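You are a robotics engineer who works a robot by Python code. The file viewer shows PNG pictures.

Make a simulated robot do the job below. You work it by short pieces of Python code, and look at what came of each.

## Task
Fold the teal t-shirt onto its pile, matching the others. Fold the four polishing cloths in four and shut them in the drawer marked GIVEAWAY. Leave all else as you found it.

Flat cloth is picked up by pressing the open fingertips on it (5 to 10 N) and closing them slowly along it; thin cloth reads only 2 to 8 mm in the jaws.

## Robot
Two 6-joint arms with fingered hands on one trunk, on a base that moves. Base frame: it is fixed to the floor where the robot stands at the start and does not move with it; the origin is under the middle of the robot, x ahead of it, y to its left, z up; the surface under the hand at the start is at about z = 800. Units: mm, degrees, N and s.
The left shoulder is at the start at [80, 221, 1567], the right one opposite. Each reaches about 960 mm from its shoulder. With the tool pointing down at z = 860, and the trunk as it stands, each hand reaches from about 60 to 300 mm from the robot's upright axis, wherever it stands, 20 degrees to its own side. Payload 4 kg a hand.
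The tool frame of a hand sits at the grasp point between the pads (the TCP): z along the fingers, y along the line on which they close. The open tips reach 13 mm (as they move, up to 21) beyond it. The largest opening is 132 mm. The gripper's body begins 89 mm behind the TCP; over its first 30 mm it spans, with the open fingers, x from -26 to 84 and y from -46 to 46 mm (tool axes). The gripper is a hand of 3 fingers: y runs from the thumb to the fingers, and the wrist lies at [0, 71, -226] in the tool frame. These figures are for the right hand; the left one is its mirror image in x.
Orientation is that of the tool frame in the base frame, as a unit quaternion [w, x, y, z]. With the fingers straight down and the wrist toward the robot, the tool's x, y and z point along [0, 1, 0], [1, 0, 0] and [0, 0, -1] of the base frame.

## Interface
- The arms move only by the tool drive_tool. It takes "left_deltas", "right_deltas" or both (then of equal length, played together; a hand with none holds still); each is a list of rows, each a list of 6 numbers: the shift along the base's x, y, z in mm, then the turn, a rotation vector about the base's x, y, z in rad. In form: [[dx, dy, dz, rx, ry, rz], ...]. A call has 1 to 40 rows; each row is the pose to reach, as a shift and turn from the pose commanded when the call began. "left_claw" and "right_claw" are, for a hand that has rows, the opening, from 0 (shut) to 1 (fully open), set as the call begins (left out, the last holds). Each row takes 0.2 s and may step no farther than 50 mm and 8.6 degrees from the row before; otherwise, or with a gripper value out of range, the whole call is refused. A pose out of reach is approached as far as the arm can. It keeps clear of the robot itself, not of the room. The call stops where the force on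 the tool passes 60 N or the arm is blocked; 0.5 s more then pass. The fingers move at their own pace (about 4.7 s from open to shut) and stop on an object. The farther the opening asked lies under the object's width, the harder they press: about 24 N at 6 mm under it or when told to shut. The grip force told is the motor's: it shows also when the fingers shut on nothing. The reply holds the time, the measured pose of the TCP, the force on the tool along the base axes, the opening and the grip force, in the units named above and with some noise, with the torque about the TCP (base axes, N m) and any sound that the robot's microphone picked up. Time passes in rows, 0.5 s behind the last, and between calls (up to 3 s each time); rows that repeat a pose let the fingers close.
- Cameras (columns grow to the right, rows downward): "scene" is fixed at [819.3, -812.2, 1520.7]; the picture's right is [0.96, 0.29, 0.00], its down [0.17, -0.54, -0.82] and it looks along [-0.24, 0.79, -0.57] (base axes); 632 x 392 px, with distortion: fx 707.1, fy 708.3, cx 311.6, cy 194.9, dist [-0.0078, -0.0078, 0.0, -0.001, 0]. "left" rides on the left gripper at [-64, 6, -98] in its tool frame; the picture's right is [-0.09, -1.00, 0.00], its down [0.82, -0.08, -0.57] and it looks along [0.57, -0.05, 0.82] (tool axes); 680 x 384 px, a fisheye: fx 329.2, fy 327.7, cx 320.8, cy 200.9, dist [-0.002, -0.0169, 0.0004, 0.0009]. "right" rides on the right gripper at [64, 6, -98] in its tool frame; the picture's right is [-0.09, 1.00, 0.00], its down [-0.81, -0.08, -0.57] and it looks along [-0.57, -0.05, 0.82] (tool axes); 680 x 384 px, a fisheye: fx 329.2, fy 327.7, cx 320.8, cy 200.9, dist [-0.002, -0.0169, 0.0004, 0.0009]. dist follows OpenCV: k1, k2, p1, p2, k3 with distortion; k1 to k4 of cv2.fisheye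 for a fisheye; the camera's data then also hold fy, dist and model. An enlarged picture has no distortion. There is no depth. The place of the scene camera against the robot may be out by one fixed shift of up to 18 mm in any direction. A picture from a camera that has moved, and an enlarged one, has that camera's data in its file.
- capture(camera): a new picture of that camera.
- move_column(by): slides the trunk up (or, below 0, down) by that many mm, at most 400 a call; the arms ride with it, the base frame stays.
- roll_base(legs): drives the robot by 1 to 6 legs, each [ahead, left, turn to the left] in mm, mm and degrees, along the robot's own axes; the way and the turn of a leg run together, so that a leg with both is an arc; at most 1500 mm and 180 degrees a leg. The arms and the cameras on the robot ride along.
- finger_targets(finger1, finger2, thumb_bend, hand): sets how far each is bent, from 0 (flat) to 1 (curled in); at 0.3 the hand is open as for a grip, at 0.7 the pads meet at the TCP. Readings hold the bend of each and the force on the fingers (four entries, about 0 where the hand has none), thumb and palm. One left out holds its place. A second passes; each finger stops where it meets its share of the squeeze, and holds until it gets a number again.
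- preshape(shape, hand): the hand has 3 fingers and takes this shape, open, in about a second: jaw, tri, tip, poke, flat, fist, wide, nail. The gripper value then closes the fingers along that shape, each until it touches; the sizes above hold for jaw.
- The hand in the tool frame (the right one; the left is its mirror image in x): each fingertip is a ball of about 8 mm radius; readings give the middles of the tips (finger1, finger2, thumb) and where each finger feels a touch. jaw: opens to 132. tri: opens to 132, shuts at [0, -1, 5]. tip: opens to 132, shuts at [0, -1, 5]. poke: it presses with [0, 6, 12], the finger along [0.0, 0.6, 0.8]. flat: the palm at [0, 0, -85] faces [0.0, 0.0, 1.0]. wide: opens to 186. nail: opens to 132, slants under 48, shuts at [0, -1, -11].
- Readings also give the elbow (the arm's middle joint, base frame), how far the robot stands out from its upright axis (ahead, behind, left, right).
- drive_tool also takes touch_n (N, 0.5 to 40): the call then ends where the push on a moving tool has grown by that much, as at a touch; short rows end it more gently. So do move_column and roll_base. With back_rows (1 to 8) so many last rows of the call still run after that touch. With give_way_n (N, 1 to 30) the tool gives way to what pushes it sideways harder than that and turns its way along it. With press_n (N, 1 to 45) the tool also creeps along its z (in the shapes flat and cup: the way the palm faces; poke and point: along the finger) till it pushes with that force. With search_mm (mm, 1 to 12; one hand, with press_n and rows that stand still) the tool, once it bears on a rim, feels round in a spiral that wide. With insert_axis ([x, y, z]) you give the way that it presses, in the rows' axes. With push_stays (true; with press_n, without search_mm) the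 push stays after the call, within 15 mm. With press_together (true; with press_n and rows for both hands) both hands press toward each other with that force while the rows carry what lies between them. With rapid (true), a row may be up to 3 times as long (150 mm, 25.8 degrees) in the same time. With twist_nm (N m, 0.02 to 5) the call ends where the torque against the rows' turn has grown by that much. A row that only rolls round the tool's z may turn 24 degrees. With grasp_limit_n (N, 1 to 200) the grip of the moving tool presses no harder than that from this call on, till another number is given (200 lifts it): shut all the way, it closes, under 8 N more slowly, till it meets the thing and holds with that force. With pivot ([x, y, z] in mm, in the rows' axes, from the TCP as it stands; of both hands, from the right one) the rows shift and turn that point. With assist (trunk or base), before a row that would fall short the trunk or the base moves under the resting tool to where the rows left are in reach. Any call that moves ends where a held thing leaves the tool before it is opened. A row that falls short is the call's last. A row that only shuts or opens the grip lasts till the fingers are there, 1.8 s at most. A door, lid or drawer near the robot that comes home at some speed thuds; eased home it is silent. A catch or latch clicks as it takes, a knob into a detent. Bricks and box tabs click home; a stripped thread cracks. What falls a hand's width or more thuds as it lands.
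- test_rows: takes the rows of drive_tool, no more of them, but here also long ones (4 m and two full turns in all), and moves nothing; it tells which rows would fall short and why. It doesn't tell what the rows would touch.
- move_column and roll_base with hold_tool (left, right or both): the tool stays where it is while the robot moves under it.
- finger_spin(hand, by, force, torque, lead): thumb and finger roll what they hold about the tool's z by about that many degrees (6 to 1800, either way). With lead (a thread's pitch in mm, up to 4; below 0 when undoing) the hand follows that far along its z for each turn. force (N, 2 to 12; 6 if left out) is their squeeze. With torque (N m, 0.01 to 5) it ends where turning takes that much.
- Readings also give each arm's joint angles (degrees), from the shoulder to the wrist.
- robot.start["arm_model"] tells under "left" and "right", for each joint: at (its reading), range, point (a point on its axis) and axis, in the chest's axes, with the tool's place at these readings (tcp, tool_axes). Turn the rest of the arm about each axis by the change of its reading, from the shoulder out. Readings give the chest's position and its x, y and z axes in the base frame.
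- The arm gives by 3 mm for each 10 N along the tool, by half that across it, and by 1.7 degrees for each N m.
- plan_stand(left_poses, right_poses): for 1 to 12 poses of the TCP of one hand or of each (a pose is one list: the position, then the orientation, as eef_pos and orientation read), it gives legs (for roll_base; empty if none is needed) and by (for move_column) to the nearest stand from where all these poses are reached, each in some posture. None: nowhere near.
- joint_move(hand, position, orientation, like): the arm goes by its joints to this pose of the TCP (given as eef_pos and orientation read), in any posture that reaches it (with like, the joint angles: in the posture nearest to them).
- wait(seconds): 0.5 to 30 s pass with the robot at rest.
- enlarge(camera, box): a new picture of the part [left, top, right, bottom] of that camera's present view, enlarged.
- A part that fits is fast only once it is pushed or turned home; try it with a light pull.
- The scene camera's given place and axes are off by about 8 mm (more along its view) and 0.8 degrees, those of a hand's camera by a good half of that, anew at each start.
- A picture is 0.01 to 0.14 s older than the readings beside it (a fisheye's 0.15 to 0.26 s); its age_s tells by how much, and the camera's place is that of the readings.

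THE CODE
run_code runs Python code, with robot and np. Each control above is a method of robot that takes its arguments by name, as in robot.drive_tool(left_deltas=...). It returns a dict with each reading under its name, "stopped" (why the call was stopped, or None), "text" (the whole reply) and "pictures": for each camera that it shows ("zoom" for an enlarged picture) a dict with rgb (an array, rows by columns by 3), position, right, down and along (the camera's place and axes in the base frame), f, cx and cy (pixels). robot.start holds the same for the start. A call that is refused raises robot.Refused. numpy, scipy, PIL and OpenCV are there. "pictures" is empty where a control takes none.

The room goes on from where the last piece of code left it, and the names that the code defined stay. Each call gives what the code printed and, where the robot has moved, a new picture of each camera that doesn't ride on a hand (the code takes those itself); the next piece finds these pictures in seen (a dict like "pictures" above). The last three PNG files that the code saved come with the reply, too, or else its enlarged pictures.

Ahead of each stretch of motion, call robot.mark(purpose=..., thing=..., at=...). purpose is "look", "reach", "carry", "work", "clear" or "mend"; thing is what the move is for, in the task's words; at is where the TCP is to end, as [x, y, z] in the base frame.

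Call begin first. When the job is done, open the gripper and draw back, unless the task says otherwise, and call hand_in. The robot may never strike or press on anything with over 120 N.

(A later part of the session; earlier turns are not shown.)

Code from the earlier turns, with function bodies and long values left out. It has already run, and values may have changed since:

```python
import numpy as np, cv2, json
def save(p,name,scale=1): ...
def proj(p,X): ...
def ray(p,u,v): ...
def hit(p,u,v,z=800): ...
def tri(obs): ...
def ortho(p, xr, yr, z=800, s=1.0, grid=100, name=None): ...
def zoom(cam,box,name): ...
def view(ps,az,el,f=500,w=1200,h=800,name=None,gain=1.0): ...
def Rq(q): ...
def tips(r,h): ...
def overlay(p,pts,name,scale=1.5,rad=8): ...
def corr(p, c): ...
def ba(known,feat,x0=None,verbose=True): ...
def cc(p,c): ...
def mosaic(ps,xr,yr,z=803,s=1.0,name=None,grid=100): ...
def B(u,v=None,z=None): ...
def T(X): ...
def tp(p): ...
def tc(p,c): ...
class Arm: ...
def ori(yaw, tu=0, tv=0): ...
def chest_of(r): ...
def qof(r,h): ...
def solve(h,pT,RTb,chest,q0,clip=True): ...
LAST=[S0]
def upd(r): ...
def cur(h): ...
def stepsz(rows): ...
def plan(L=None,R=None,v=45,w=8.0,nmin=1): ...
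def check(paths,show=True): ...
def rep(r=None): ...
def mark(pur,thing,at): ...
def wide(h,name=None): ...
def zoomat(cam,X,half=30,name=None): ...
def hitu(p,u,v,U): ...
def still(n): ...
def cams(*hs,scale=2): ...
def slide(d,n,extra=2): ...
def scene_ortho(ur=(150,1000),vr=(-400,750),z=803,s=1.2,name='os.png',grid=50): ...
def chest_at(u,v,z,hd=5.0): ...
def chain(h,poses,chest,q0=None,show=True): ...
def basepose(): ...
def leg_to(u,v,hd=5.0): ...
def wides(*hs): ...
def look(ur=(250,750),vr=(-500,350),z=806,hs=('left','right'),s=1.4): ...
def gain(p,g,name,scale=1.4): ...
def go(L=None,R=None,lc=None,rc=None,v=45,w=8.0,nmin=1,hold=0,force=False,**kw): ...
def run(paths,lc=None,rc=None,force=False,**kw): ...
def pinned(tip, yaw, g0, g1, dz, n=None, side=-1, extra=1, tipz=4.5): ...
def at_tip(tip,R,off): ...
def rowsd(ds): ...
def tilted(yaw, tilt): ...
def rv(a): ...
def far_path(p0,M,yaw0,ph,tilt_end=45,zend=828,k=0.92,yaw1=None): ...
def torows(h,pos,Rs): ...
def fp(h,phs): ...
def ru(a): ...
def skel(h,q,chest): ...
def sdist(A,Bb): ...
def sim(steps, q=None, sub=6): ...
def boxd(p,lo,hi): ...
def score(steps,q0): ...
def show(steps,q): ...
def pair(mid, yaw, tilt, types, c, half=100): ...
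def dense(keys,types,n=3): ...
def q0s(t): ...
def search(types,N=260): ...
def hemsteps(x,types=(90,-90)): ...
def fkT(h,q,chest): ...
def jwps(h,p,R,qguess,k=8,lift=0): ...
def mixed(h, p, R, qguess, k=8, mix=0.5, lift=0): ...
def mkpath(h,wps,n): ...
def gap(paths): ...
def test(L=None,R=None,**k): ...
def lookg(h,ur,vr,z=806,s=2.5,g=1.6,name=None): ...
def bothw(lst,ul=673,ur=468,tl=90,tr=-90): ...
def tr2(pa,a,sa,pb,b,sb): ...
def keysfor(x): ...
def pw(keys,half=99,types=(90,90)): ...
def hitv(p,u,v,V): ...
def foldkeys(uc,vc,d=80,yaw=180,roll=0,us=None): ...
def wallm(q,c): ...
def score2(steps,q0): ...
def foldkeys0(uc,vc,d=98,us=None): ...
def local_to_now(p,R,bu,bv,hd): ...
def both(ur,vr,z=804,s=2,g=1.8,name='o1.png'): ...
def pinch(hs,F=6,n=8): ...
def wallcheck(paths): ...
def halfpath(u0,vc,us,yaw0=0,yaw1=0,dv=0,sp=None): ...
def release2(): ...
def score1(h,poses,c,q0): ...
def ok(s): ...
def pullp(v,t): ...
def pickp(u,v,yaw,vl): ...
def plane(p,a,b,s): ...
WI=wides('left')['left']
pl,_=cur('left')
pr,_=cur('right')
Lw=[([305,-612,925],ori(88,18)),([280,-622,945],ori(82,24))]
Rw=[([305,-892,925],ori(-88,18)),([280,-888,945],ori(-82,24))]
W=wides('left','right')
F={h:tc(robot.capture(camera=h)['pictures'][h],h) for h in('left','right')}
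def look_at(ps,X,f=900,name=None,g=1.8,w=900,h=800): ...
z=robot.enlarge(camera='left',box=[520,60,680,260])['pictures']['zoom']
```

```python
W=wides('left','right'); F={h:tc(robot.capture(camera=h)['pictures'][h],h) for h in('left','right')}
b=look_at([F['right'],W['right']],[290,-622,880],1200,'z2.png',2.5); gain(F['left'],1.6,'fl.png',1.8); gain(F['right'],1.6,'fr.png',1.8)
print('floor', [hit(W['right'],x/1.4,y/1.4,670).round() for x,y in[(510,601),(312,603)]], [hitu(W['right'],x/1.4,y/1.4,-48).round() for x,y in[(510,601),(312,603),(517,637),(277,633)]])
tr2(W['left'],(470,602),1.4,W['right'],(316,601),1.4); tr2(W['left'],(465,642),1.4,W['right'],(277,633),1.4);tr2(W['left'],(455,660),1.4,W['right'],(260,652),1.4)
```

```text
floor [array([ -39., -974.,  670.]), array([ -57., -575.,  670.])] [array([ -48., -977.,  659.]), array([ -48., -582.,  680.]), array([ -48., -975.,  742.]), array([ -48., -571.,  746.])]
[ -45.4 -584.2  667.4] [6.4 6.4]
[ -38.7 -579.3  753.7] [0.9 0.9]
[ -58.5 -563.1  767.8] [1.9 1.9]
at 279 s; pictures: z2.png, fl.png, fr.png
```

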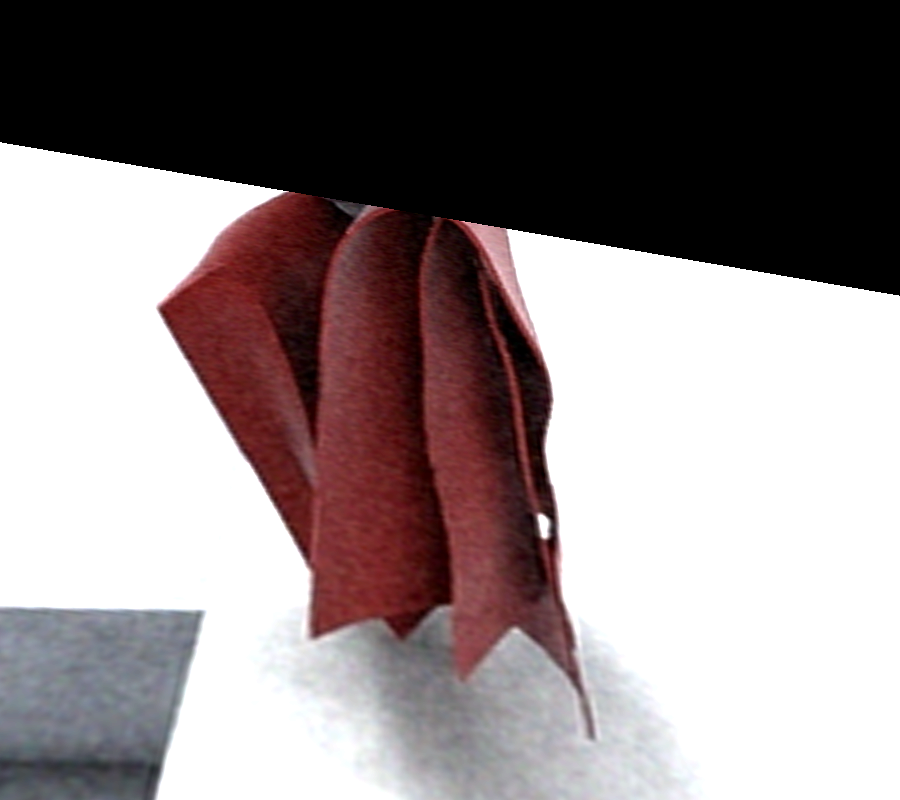

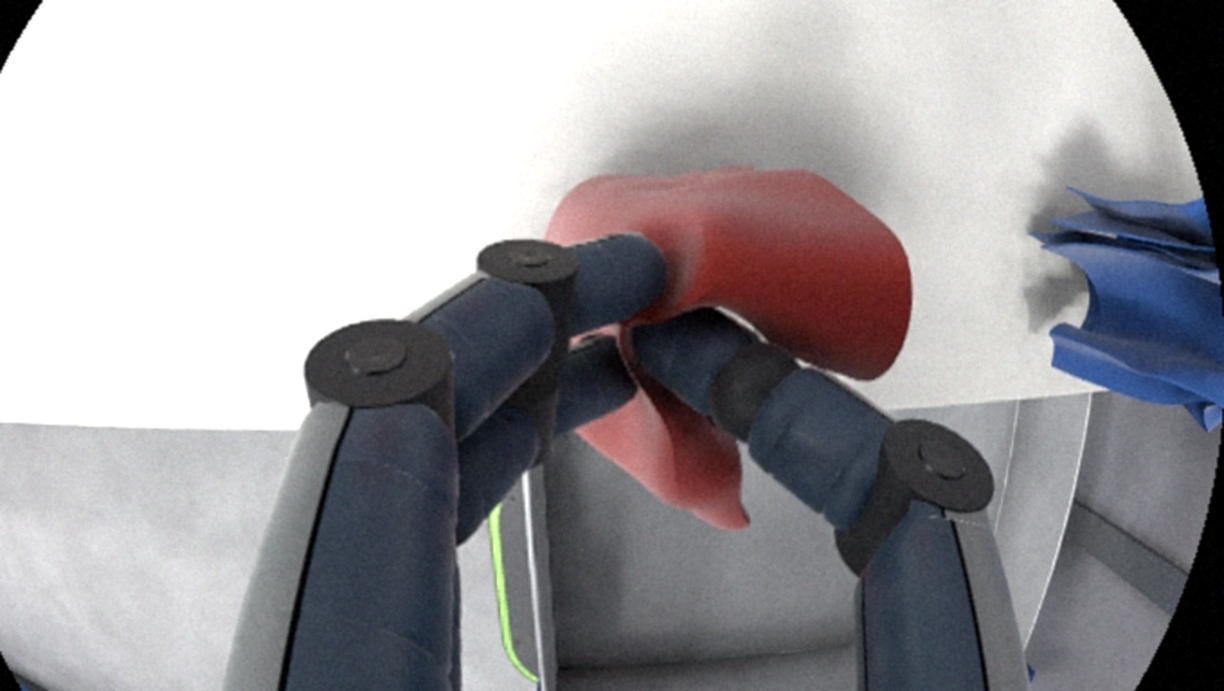

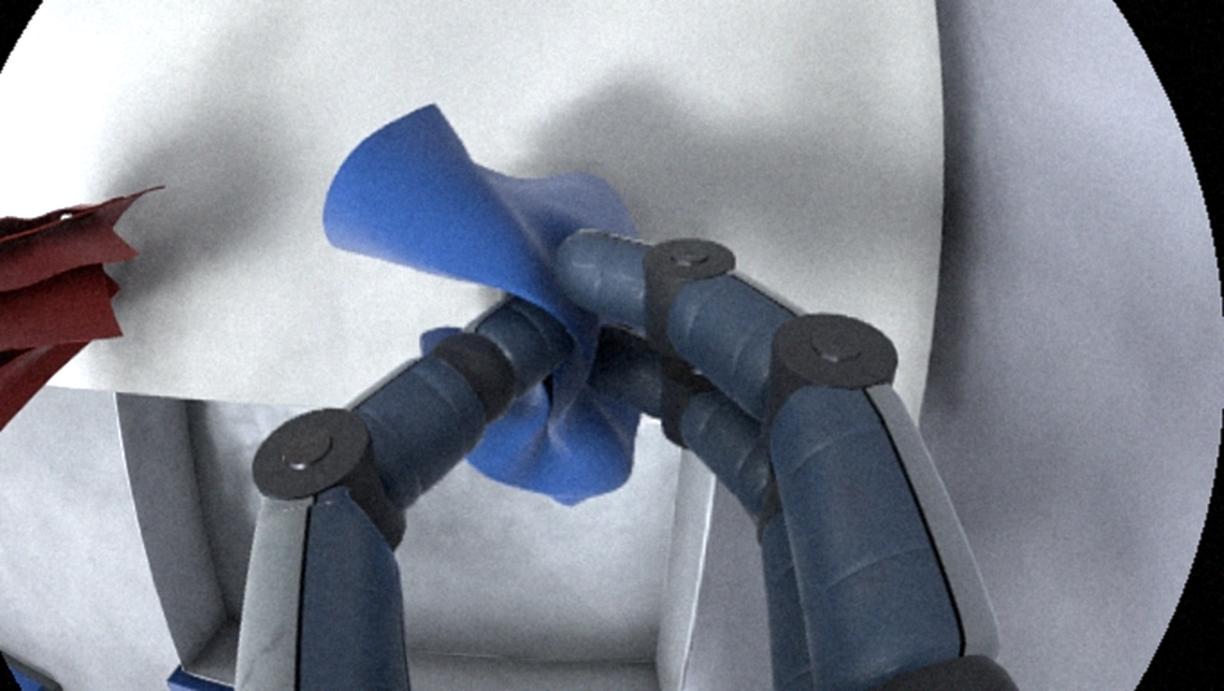

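```python
def line_u(obs,u0=100):
    Pn=[plane(*o) for o in obs]; A=np.array([n[[1,2]] for n,d in Pn]); b=np.array([d-n[0]*u0 for n,d in Pn]); x=np.linalg.lstsq(A,b,rcond=None)[0]; return x.round(1),(A@x-b).round(1)
gain(W['left'],1.6,'wl.png'); gain(W['right'],1.6,'wr.png')
print('left wall/floor',line_u([(WI,(297,382),(385,435),1.4),(W['right'],(289,493),(316,601),1.4),(W['left'],(467,520),(470,600),1.4)]))
print('right wall/floor',line_u([(WI,(470,0),(668,57),1.4),(W['left'],(683,495),(675,555),1.4),(W['right'],(516,530),(510,601),1.4)]))
print('left wall top',line_u([(WI,(280,420),(335,455),1.4),(W['right'],(252,493),(275,632),1.4),(W['left'],(456,520),(463,640),1.4)]))
print('right wall top',line_u([(W['left'],(741,495),(716,622),1.4),(W['right'],(531,515),(518,636),1.4)]))
print('back corner',hit(WI,297/1.4,382/1.4,670))
```

```text
left wall/floor (array([-590.2,  682.1]), array([ 13.5, -11.3,  -2.6]))
right wall/floor (array([-973.5,  673.1]), array([ 0., -0., -0.]))
left wall top (array([-576.5,  750.2]), array([ 3.9, -4. ,  0.1]))
right wall top (array([-973.7,  756.8]), array([0., 0.]))
back corner [ 351.6 -579.3  670. ]
at 279 s; pictures: wl.png, wr.png
```

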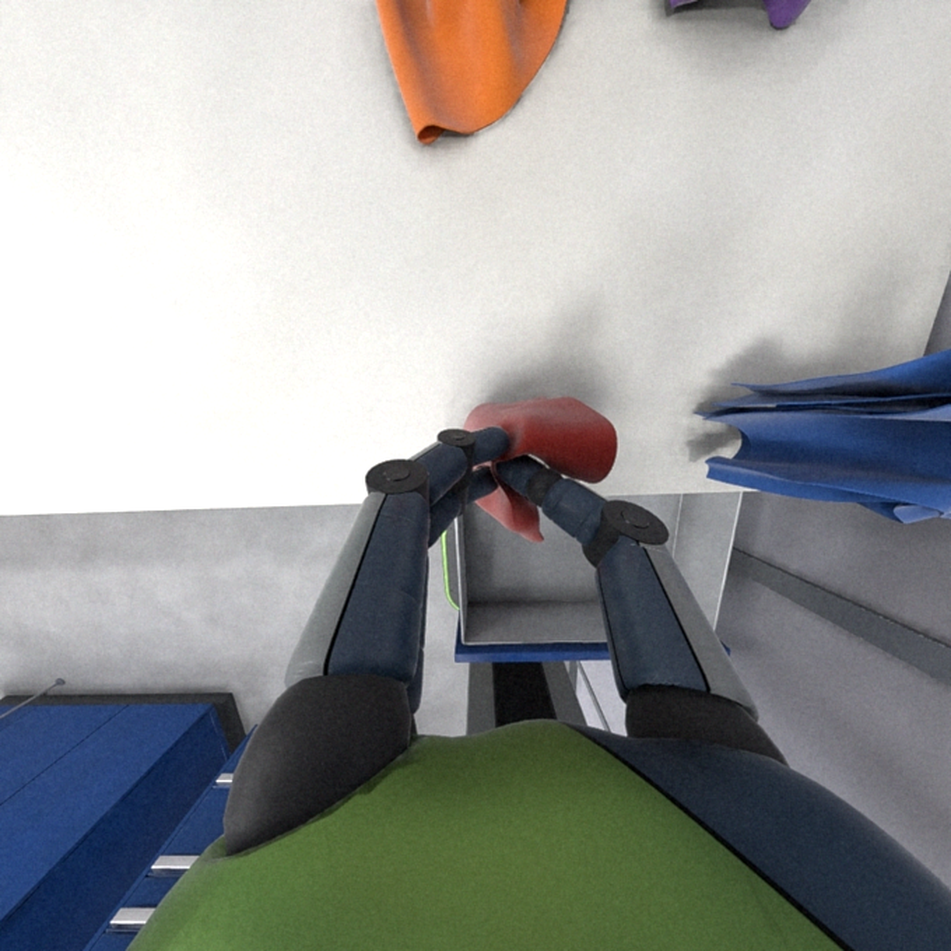

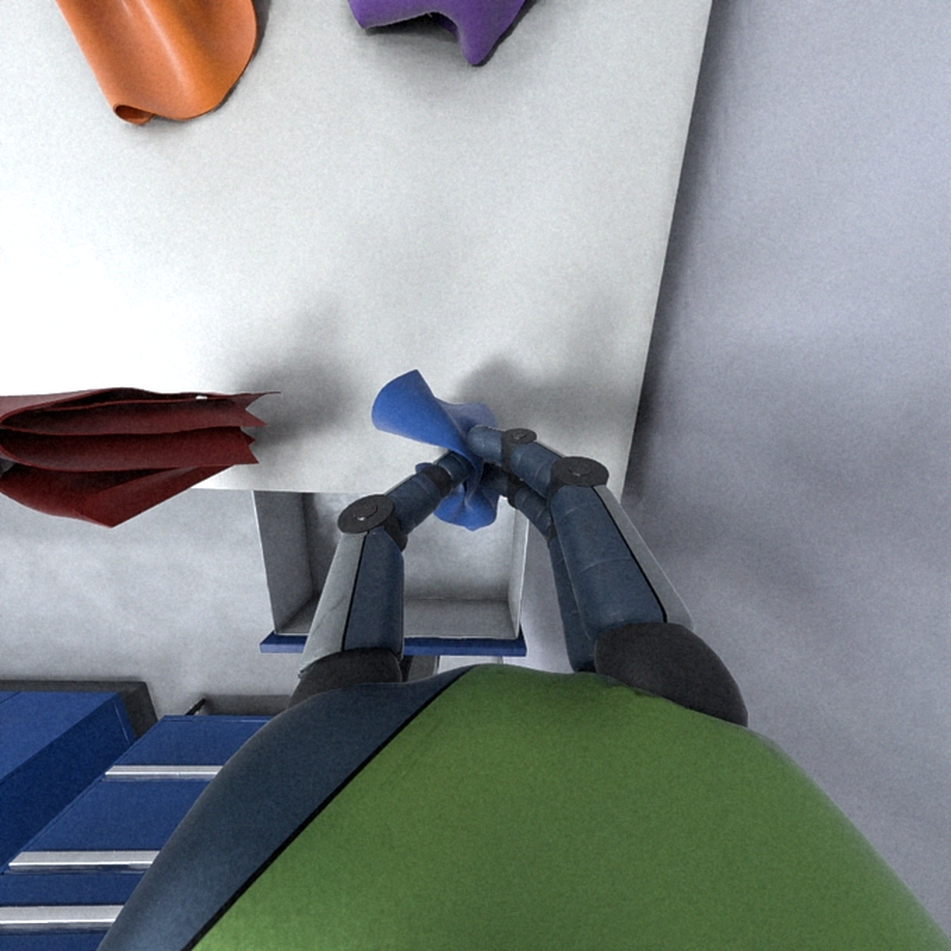

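```python
def lean(yaw,t,roll=0):
    # wrist leads toward +v by t; roll: fingers point toward +u by that angle
    return rv(roll)@ru(-t)@ori(yaw)
Lw=[([190,-670,945],lean(88,8,12)),([80,-750,910],lean(90,20,-4)),([35,-800,845],lean(90,28,-14))]
test(Lw,v=32)
chain('left',[([32,-810,800],lean(90,30,-12)),([30,-770,745],lean(90,38,-8)),([28,-715,701],lean(90,45,0)),([28,-690,730],lean(90,30,0))],chest_of(LAST[0]))
```

```text
left n 13 max err 0 min margin 37 q min [-36. -15.  85.  37. -76.  87.] max [-14.  -5. 110.  75. -56. 108.] end [-36. -12.  85.  75. -56.  99.]
gap 135
every row is in reach
   left [  32 -810  800] [-38.  -9.  73.  85. -52.  85.] e 0 m 57 elbow [-164. -456. 1140.] wrist [  65. -636.  957.]
   left [  30 -770  745] [-28.  -6.  53. 100. -62.  56.] e 0 m 51 elbow [-149. -468. 1139.] wrist [  49. -575.  878.]
   left [  28 -715  701] [-12.   7.  16.  99. -81.  23.] e 9 m 14 elbow [ -69. -485. 1148.] wrist [  26. -505.  818.]
   left [  28 -690  730] [-15. -14.  63.  84. -66.  53.] e 0 m 49 elbow [-198. -455. 1142.] wrist [  28. -516.  890.]
at 279 s; pictures: scene
```

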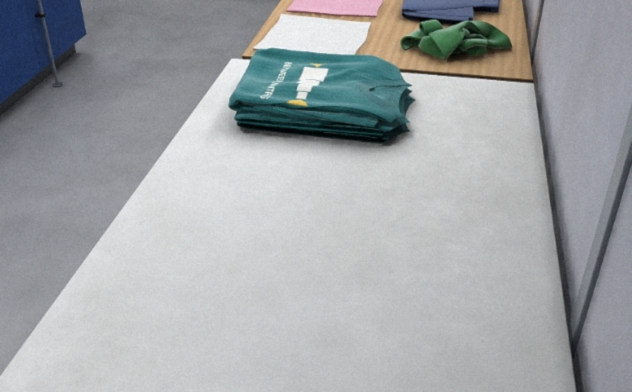

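```python
Lw=[([190,-680,945],lean(88,8,12)),([80,-775,910],lean(90,20,-4)),([35,-830,835],lean(90,27,-14))]
mark('carry','red polishing cloth',[28,-728,700])
go(Lw,v=32)
W=wides('left','right'); gain(W['left'],1.6,'wl.png'); gain(W['right'],1.6,'wr.png')
```

```text
t 282.1 stopped None base [-167.6, -705.4, 4.9] chest [-163.7, -706.4, 1515.6]
  left [  35.3 -830.4  834.9] y ['-0.11', '0.89', '-0.44'] z ['-0.21', '-0.45', '-0.87'] F [1.4, -0.5, -1.7] gap 0.0 grip 23.9 q [-42.  -9.  81.  75. -51. 100.]
  right [ 280.3 -887.9  945.4] y ['0.13', '-0.99', '0.05'] z ['0.41', '0.01', '-0.91'] F [-0.2, -0.1, 0.0] gap 0.0 grip 23.7 q [  8.  -5. 104.  42. -89.  68.]
at 282 s; pictures: scene, wl.png, wr.png
```

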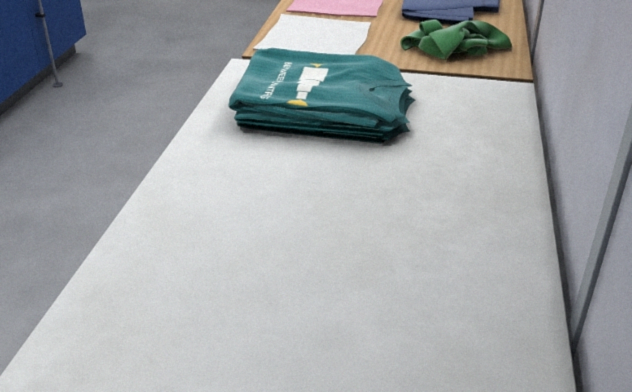

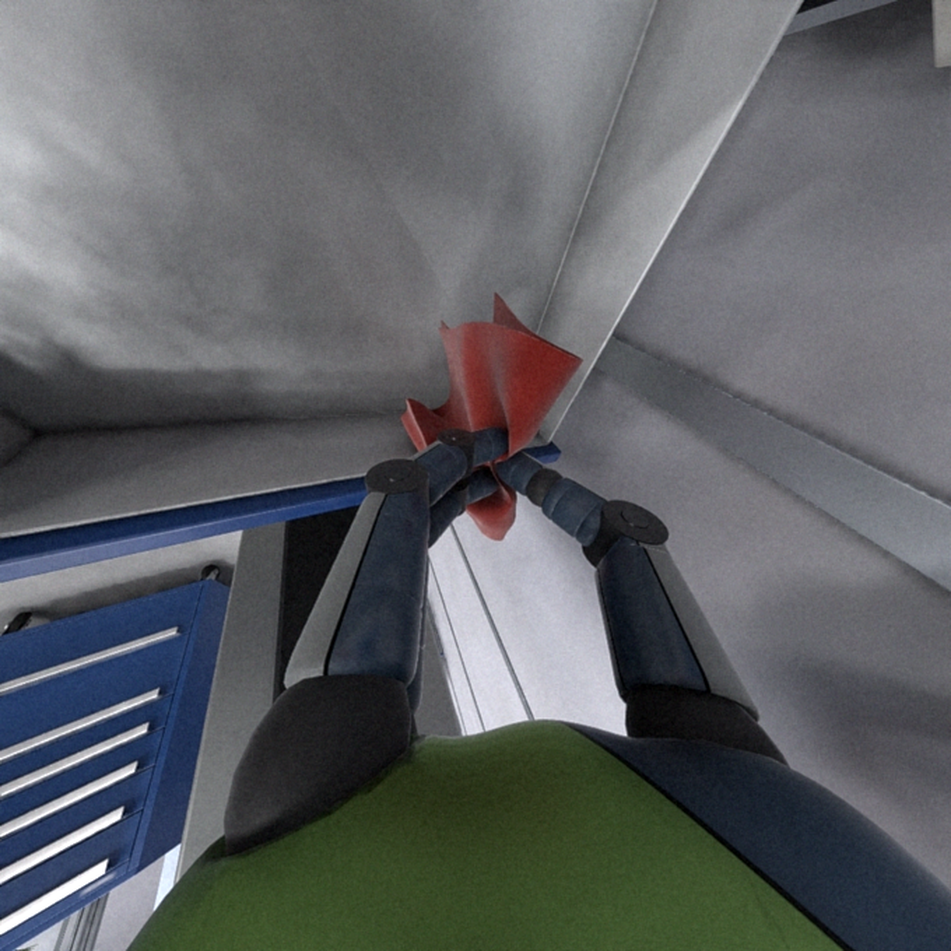

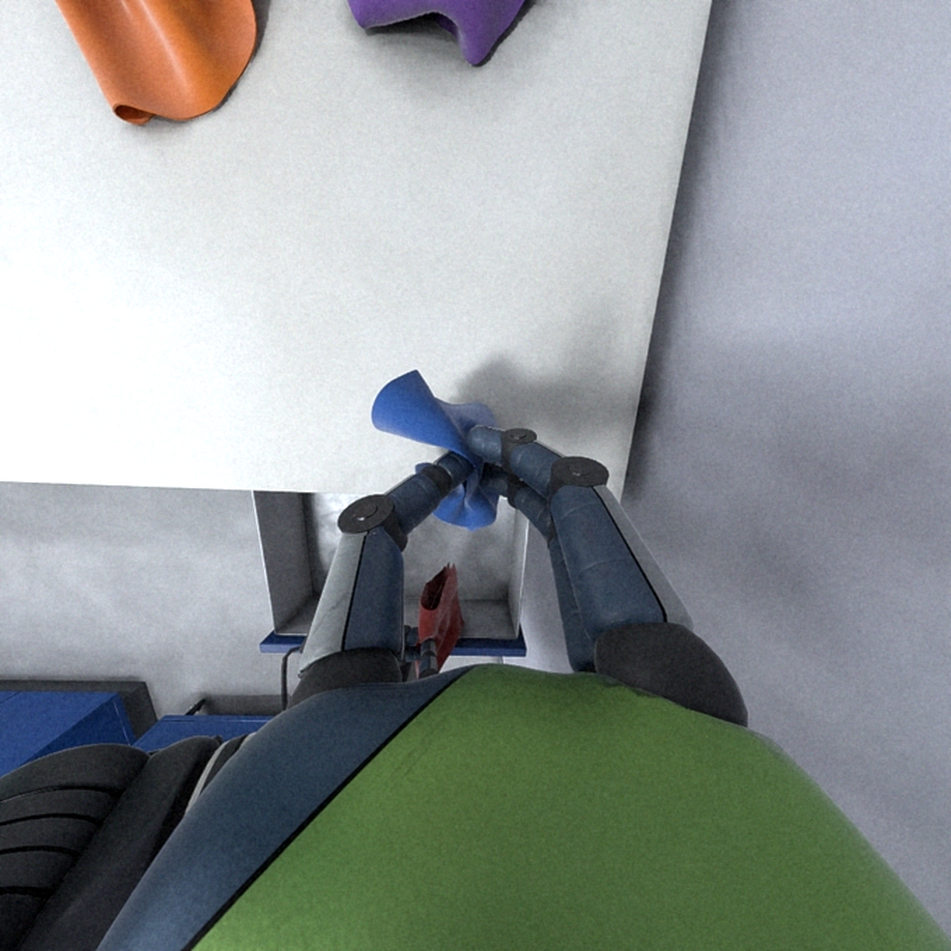

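```python
z=robot.enlarge(camera='right',box=[250,270,360,380])['pictures']['zoom']; gain(z,2.5,'z1.png')
z=robot.enlarge(camera='left',box=[230,30,470,270])['pictures']['zoom']; gain(z,2.2,'z2.png')
```

```text
at 283 s; pictures: z1.png, z2.png
```

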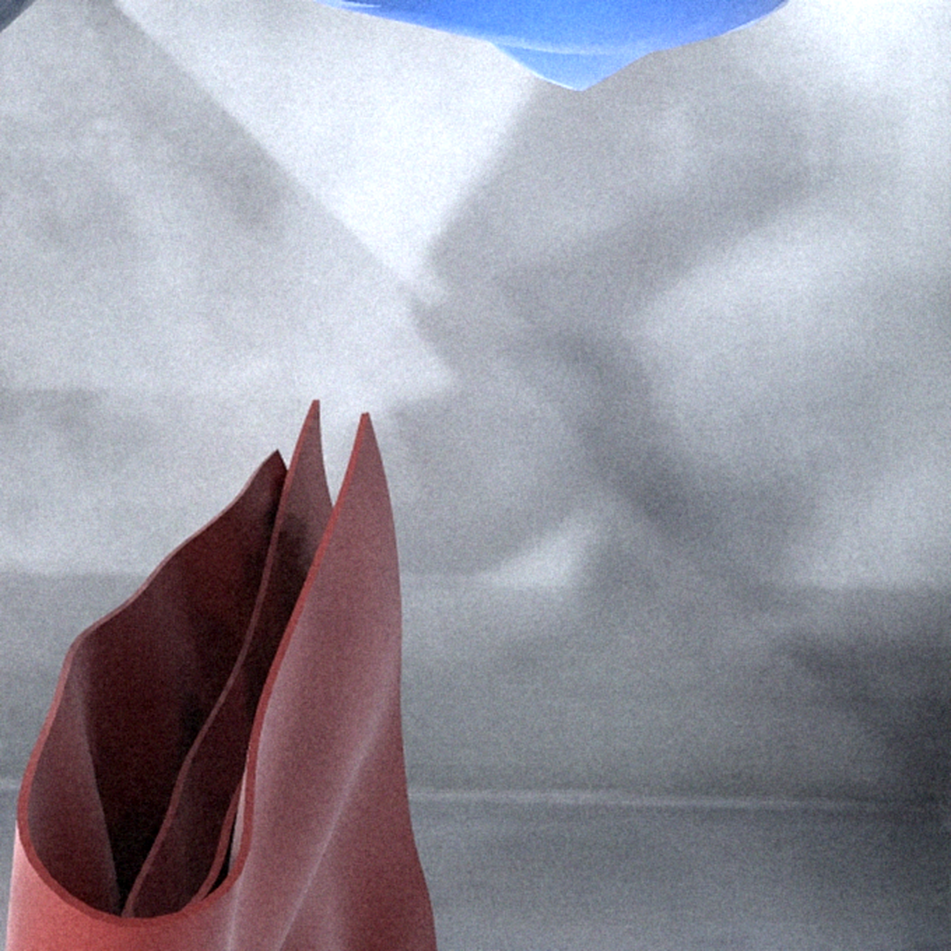

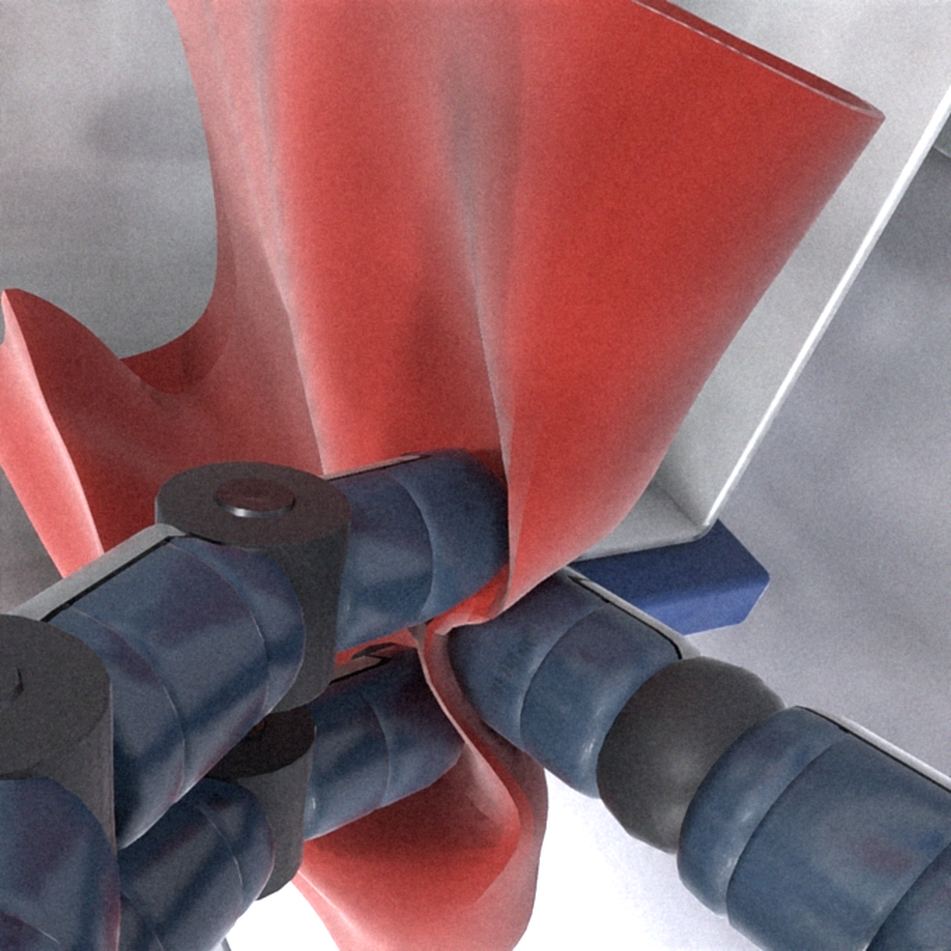

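```python
Lw=[([34,-830,803],lean(90,28,-13)),([33,-808,775],lean(90,30,-11)),([31,-777,743],lean(90,32,-8)),([29,-748,717],lean(90,34,-4)),([28,-728,702],lean(90,35,-1))]
test(Lw,v=16)
go(Lw,v=16)
W=wides('left','right'); gain(W['left'],1.8,'wl.png')
z=robot.enlarge(camera='right',box=[190,240,330,380])['pictures']['zoom']; gain(z,2.5,'z1.png')
```

```text
left n 14 max err 0 min margin 40 q min [-41.  -8.  42.  76. -65.  40.] max [-22.  -4.  79.  98. -50.  98.] end [-22.  -4.  42.  98. -65.  40.]
gap 127
every row is in reach
t 285.9 stopped None base [-167.6, -705.4, 4.9] chest [-163.8, -706.0, 1515.6]
  left [  27.8 -727.8  702.3] y ['-0.01', '0.82', '-0.57'] z ['-0.02', '-0.57', '-0.82'] F [1.5, -1.4, -1.6] gap 0.0 grip 24.2 q [-22.  -4.  43.  98. -65.  40.]
  right [ 280.2 -887.7  945.4] y ['0.13', '-0.99', '0.05'] z ['0.41', '0.01', '-0.91'] F [-0.7, 0.0, 0.2] gap 0.0 grip 23.8 q [  8.  -5. 104.  42. -89.  68.]
at 286 s; pictures: scene, wl.png, z1.png
```

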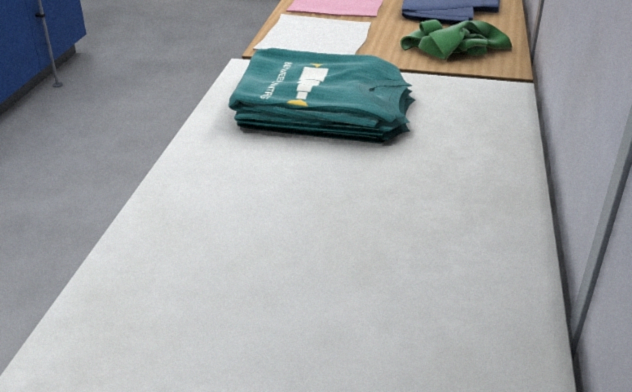

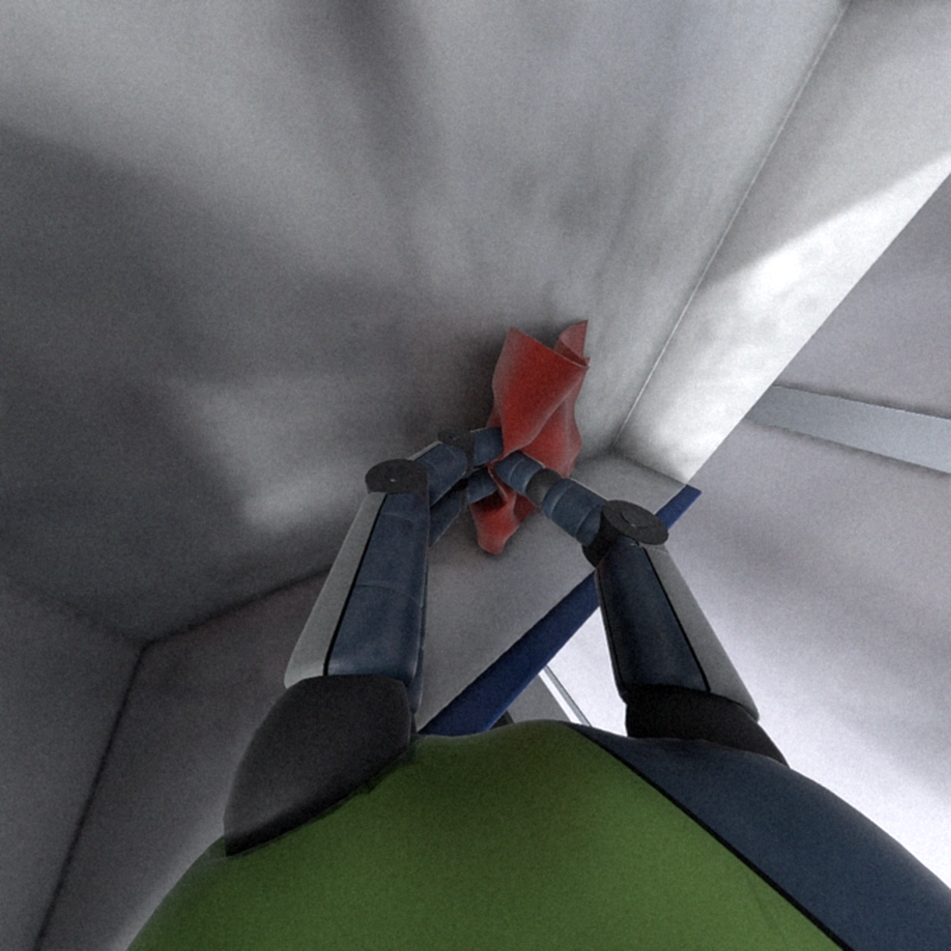

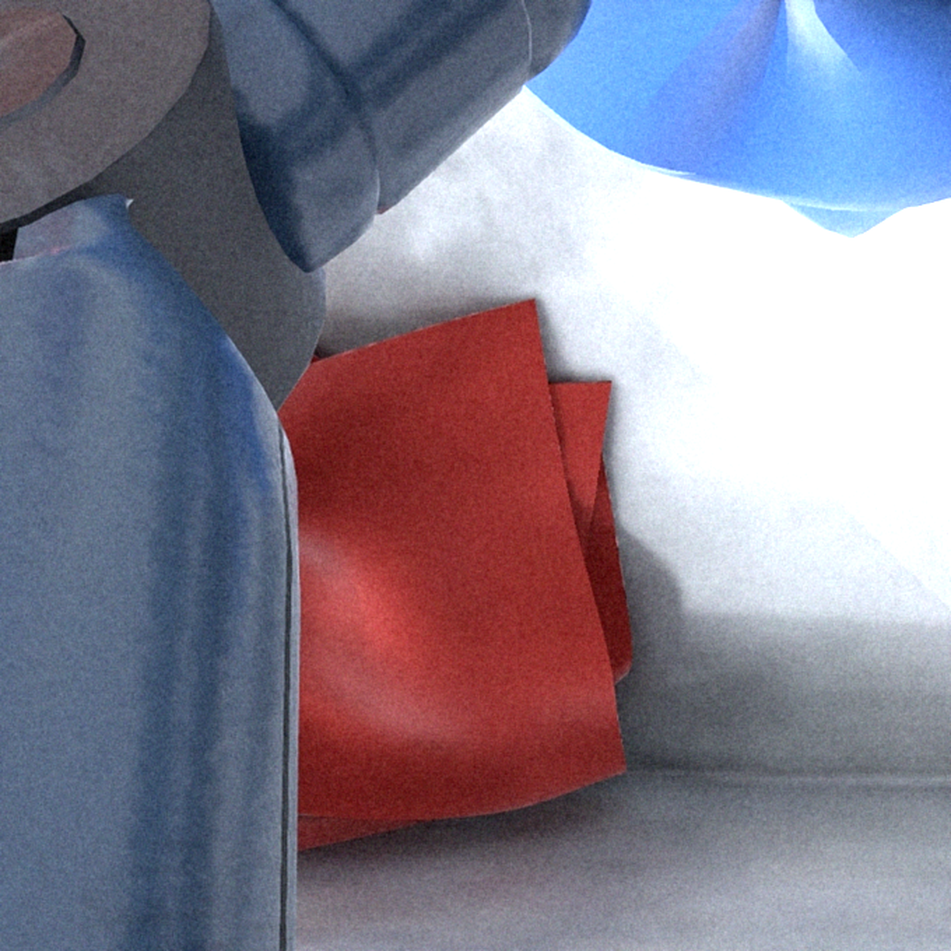

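```python
p,_=cur('left')
mark('clear','red polishing cloth',[40,-680,790])
Lw=[(p+[0,1,0],lean(90,35,-1),2),(p+[0,6,1],lean(90,32),4),(p+[0,16,8],lean(90,27),5.5),(p+[4,24,40],lean(90,18),7.2),([45,-715,790],lean(90,8,5),9.5)]
test(Lw,nmin=10)
go(Lw,lc=0.22,nmin=10)
W=wides('left','right'); gain(W['left'],1.8,'wl.png')
lookg('left',(-80,260),(-1000,-560),z=680,s=2.2,g=2.0,name='o1.png')
z=robot.enlarge(camera='right',box=[190,240,330,380])['pictures']['zoom']; gain(z,2.5,'z1.png')
```

```text
left n 10 max err 0 min margin 40 q min [-40. -19.  42.  49. -65.  40.] max [-22.  -4.  90.  98. -45. 100.] end [-40. -19.  90.  49. -45. 100.]
gap 195
every row is in reach
t 288.4 stopped None base [-167.6, -705.4, 4.9] chest [-164.0, -706.1, 1515.6]
  left [  45.6 -714.9  789.8] y ['0.02', '0.99', '-0.14'] z ['0.09', '-0.14', '-0.99'] F [0.2, -0.2, -0.4] gap 28.9 grip 0.1 q [-40. -19.  90.  49. -45. 100.]
  right [ 280.4 -887.7  945.3] y ['0.13', '-0.99', '0.05'] z ['0.41', '0.01', '-0.91'] F [-0.3, -0.3, -0.2] gap 0.0 grip 23.9 q [  8.  -5. 104.  42. -89.  68.]
at 288 s; pictures: scene, wl.png, o1.png, z1.png
```

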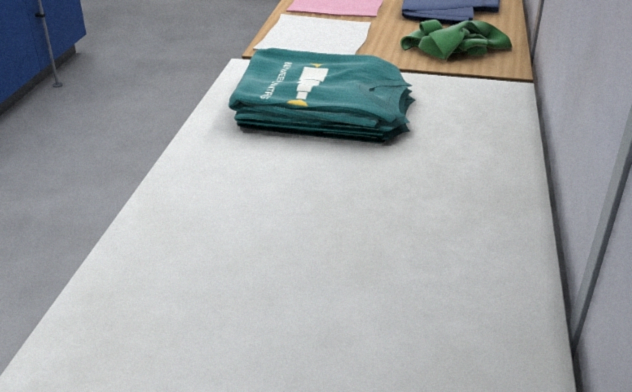

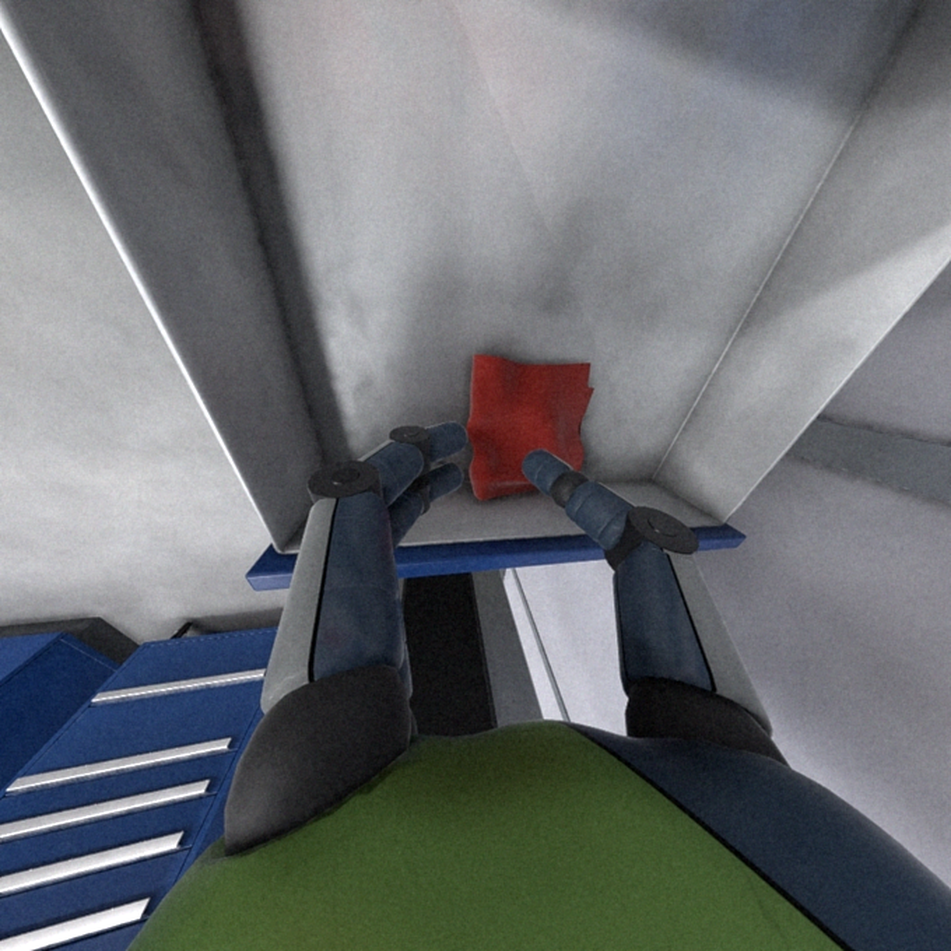

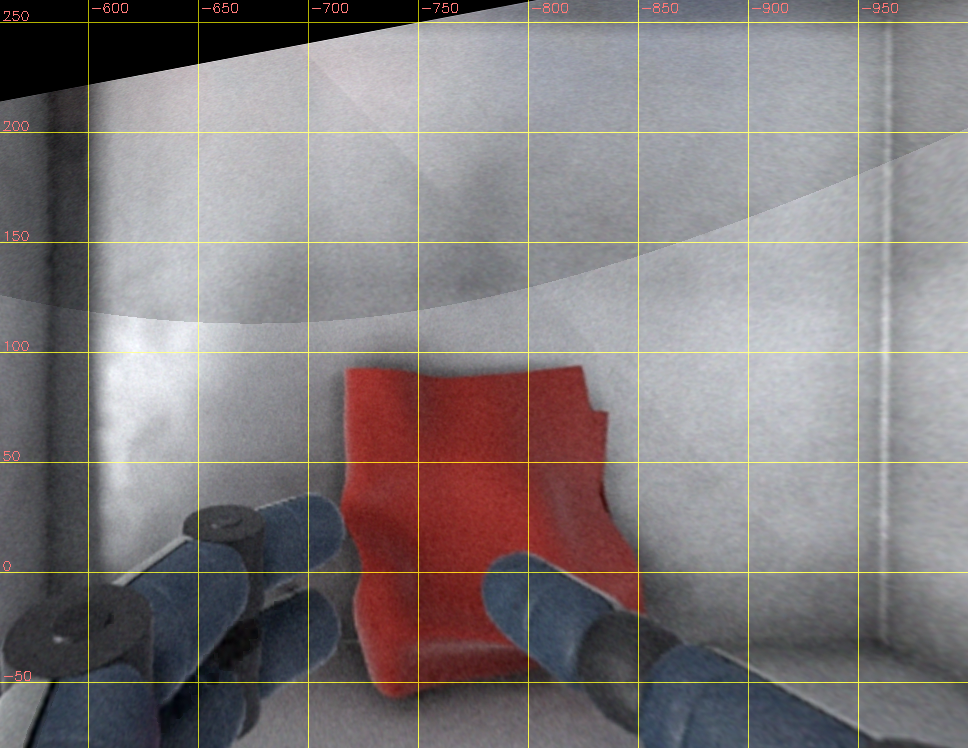

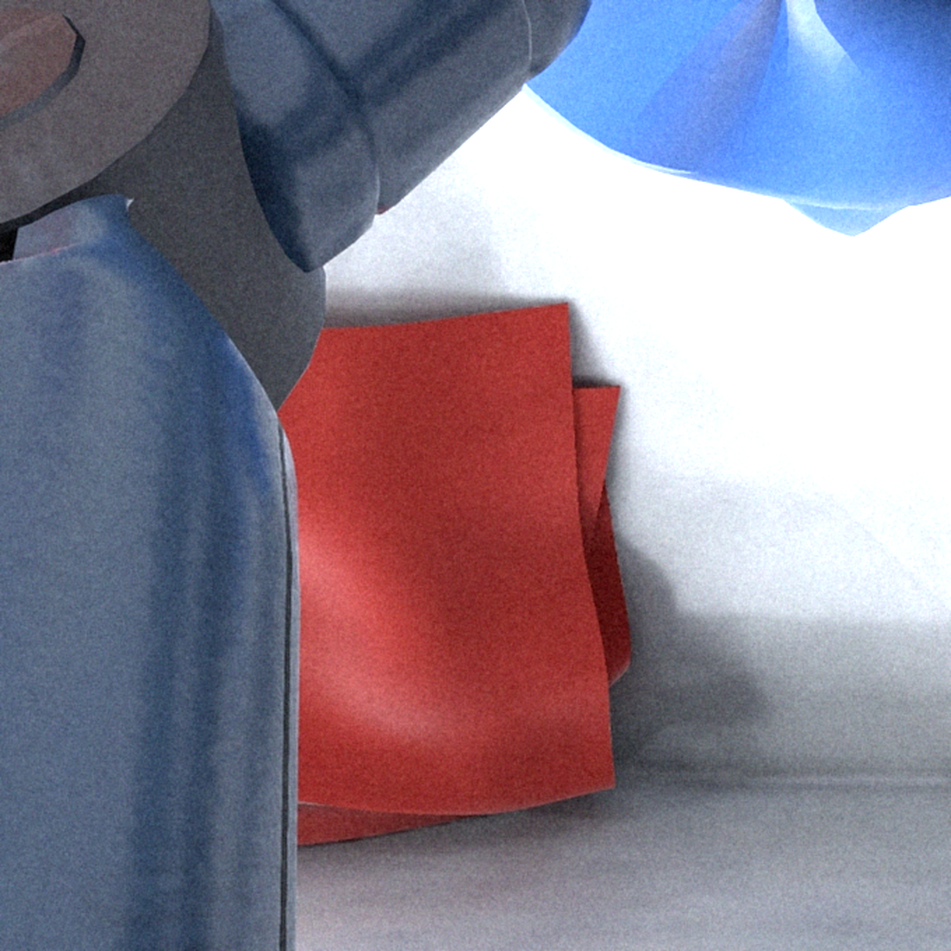

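```python
ZR=tc(z,'right')
ZL=tc(robot.enlarge(camera='left',box=[290,40,470,220])['pictures']['zoom'],'left'); gain(ZL,2.6,'z2.png')
F=tc(robot.capture(camera='left')['pictures']['left'],'left'); gain(F,2.2,'fl.png',1.8)
```

```text
at 288 s; pictures: z2.png, fl.png
```

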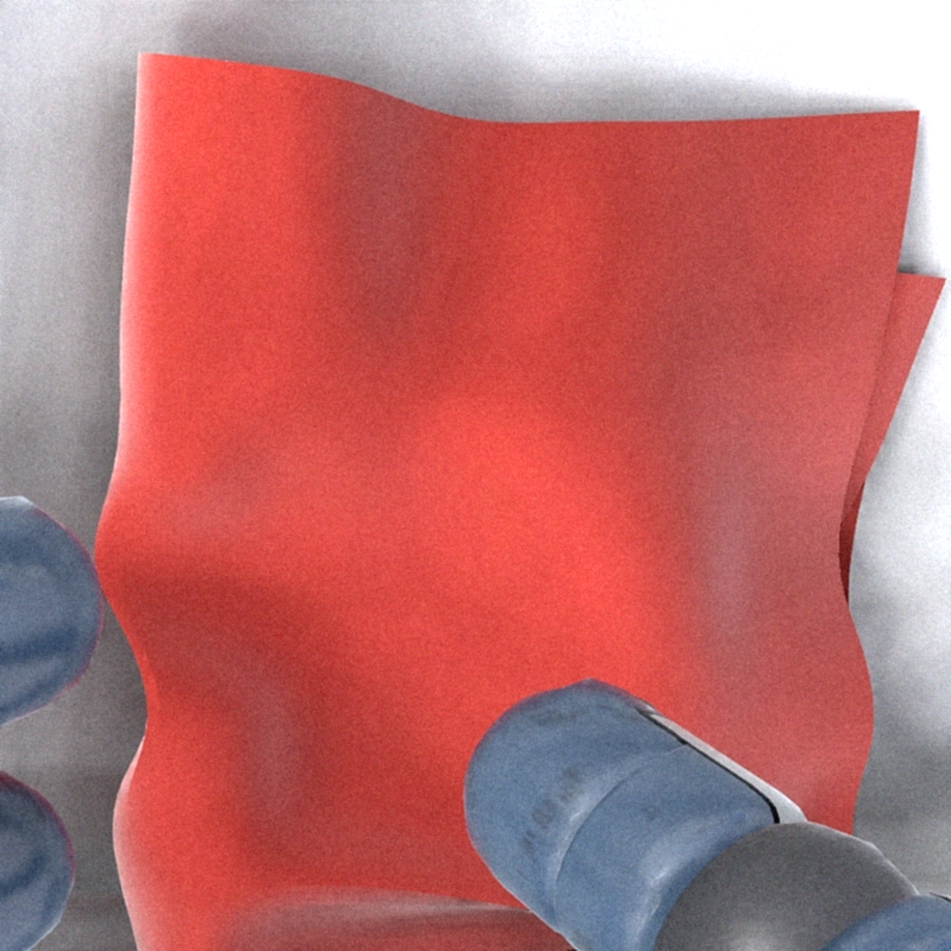

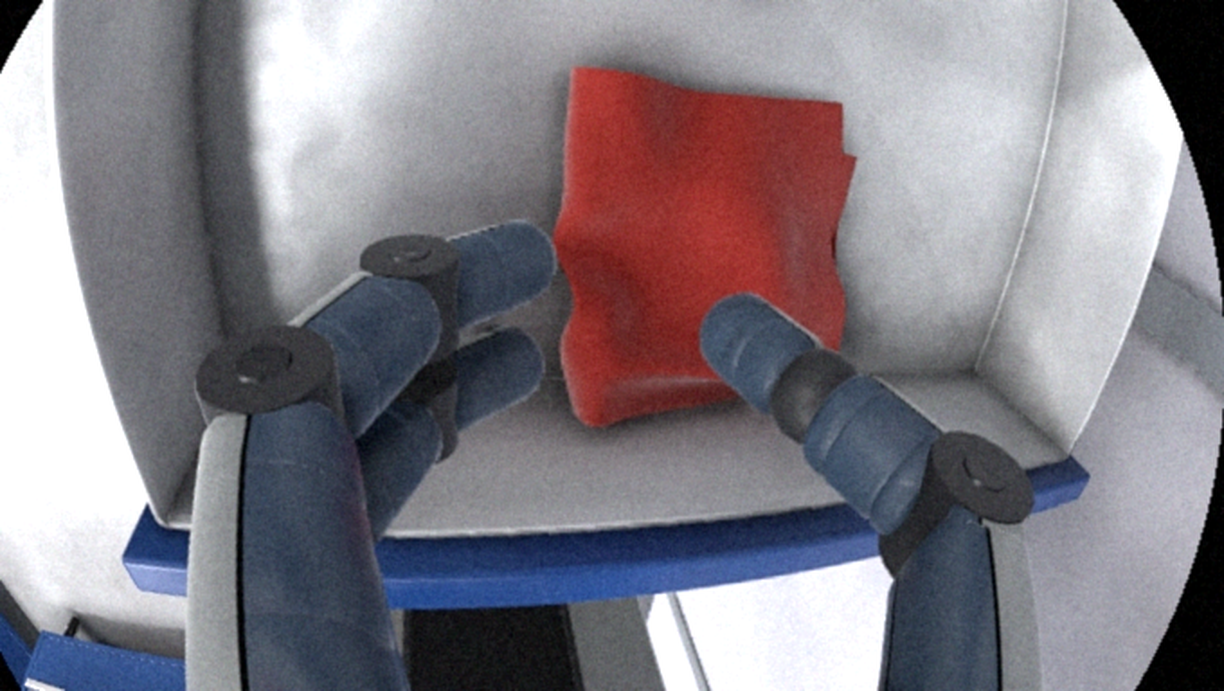

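```python
tr2(ZR,(568,304),1.4,ZL,(918,111),1.4); tr2(ZR,(619,387),1.4,ZL,(944,279),1.4)
for zz in(675,690,705,720): print(zz,'near top corner',hit(ZR,612/1.4,787/1.4,zz).round(),'lower corner',hit(ZR,630/1.4,668/1.4,zz).round(),'centre corner',hit(F,598/1.8,425/1.8,zz).round())
print('floor corner',hit(F,976/1.8,368/1.8,673),hit(F,976/1.8,368/1.8,668))
c=chest_of(LAST[0])
chain('right',[([220,-890,950],ori(-45,28)),([170,-880,930],ori(0,30)),([150,-870,900],lean(45,15,15)),([148,-860,840],lean(90,27,10)),([150,-835,803],lean(90,28,10)),([155,-777,743],lean(90,32,6)),([160,-728,702],lean(90,35,0))],c)
```

```text
[  93.5 -827.4  676. ] [0.2 0.2]
[  72.3 -839.8  675.7] [0.1 0.1]
675 near top corner [ -37. -840.  675.] lower corner [  -3. -844.  675.] centre corner [ -60. -742.  675.]
690 near top corner [ -24. -842.  690.] lower corner [   8. -845.  690.] centre corner [ -49. -738.  690.]
705 near top corner [ -11. -843.  705.] lower corner [  20. -847.  705.] centre corner [ -38. -734.  705.]
720 near top corner [   2. -845.  720.] lower corner [  32. -848.  720.] centre corner [ -27. -730.  720.]
floor corner [ -34.8 -971.9  673. ] [ -37.9 -978.6  668. ]
   right [ 220 -890  950] [   5.  -11.  112.   28. -105.   39.] e 0 m 10 elbow [-183. -907. 1140.] wrist [ 158. -940. 1173.]
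   right [ 170 -880  930] [  -7.  -17.  116.    1. -109.    7.] e 0 m 6 elbow [-223. -918. 1146.] wrist [ 119. -880. 1161.]
   right [ 150 -870  900] [ -27.   -8.  100.  -32. -116.  -19.] e 43 m -1 elbow [-162. -916. 1139.] wrist [ 145. -762. 1113.]
   right [ 148 -860  840] [ -39.   -2.   75.  -56. -113.  -48.] e 0 m 2 elbow [-129. -893. 1140.] wrist [ 119. -695. 1006.]
   right [ 150 -835  803] [ -42.    5.   60.  -52. -111.  -39.] e 0 m 4 elbow [ -98. -863. 1146.] wrist [ 121. -667.  967.]
   right [ 155 -777  743] [-47.  34.   1. -41. -97. -17.] e 30 m -1 elbow [  13. -734. 1226.] wrist [ 126. -613.  924.]
   right [ 160 -728  702] [ -50.   35.    1.  -35. -101.  -21.] e 97 m -1 elbow [   9. -721. 1232.] wrist [ 120. -590.  933.]
at 288 s; pictures: none, as the robot has not moved
```

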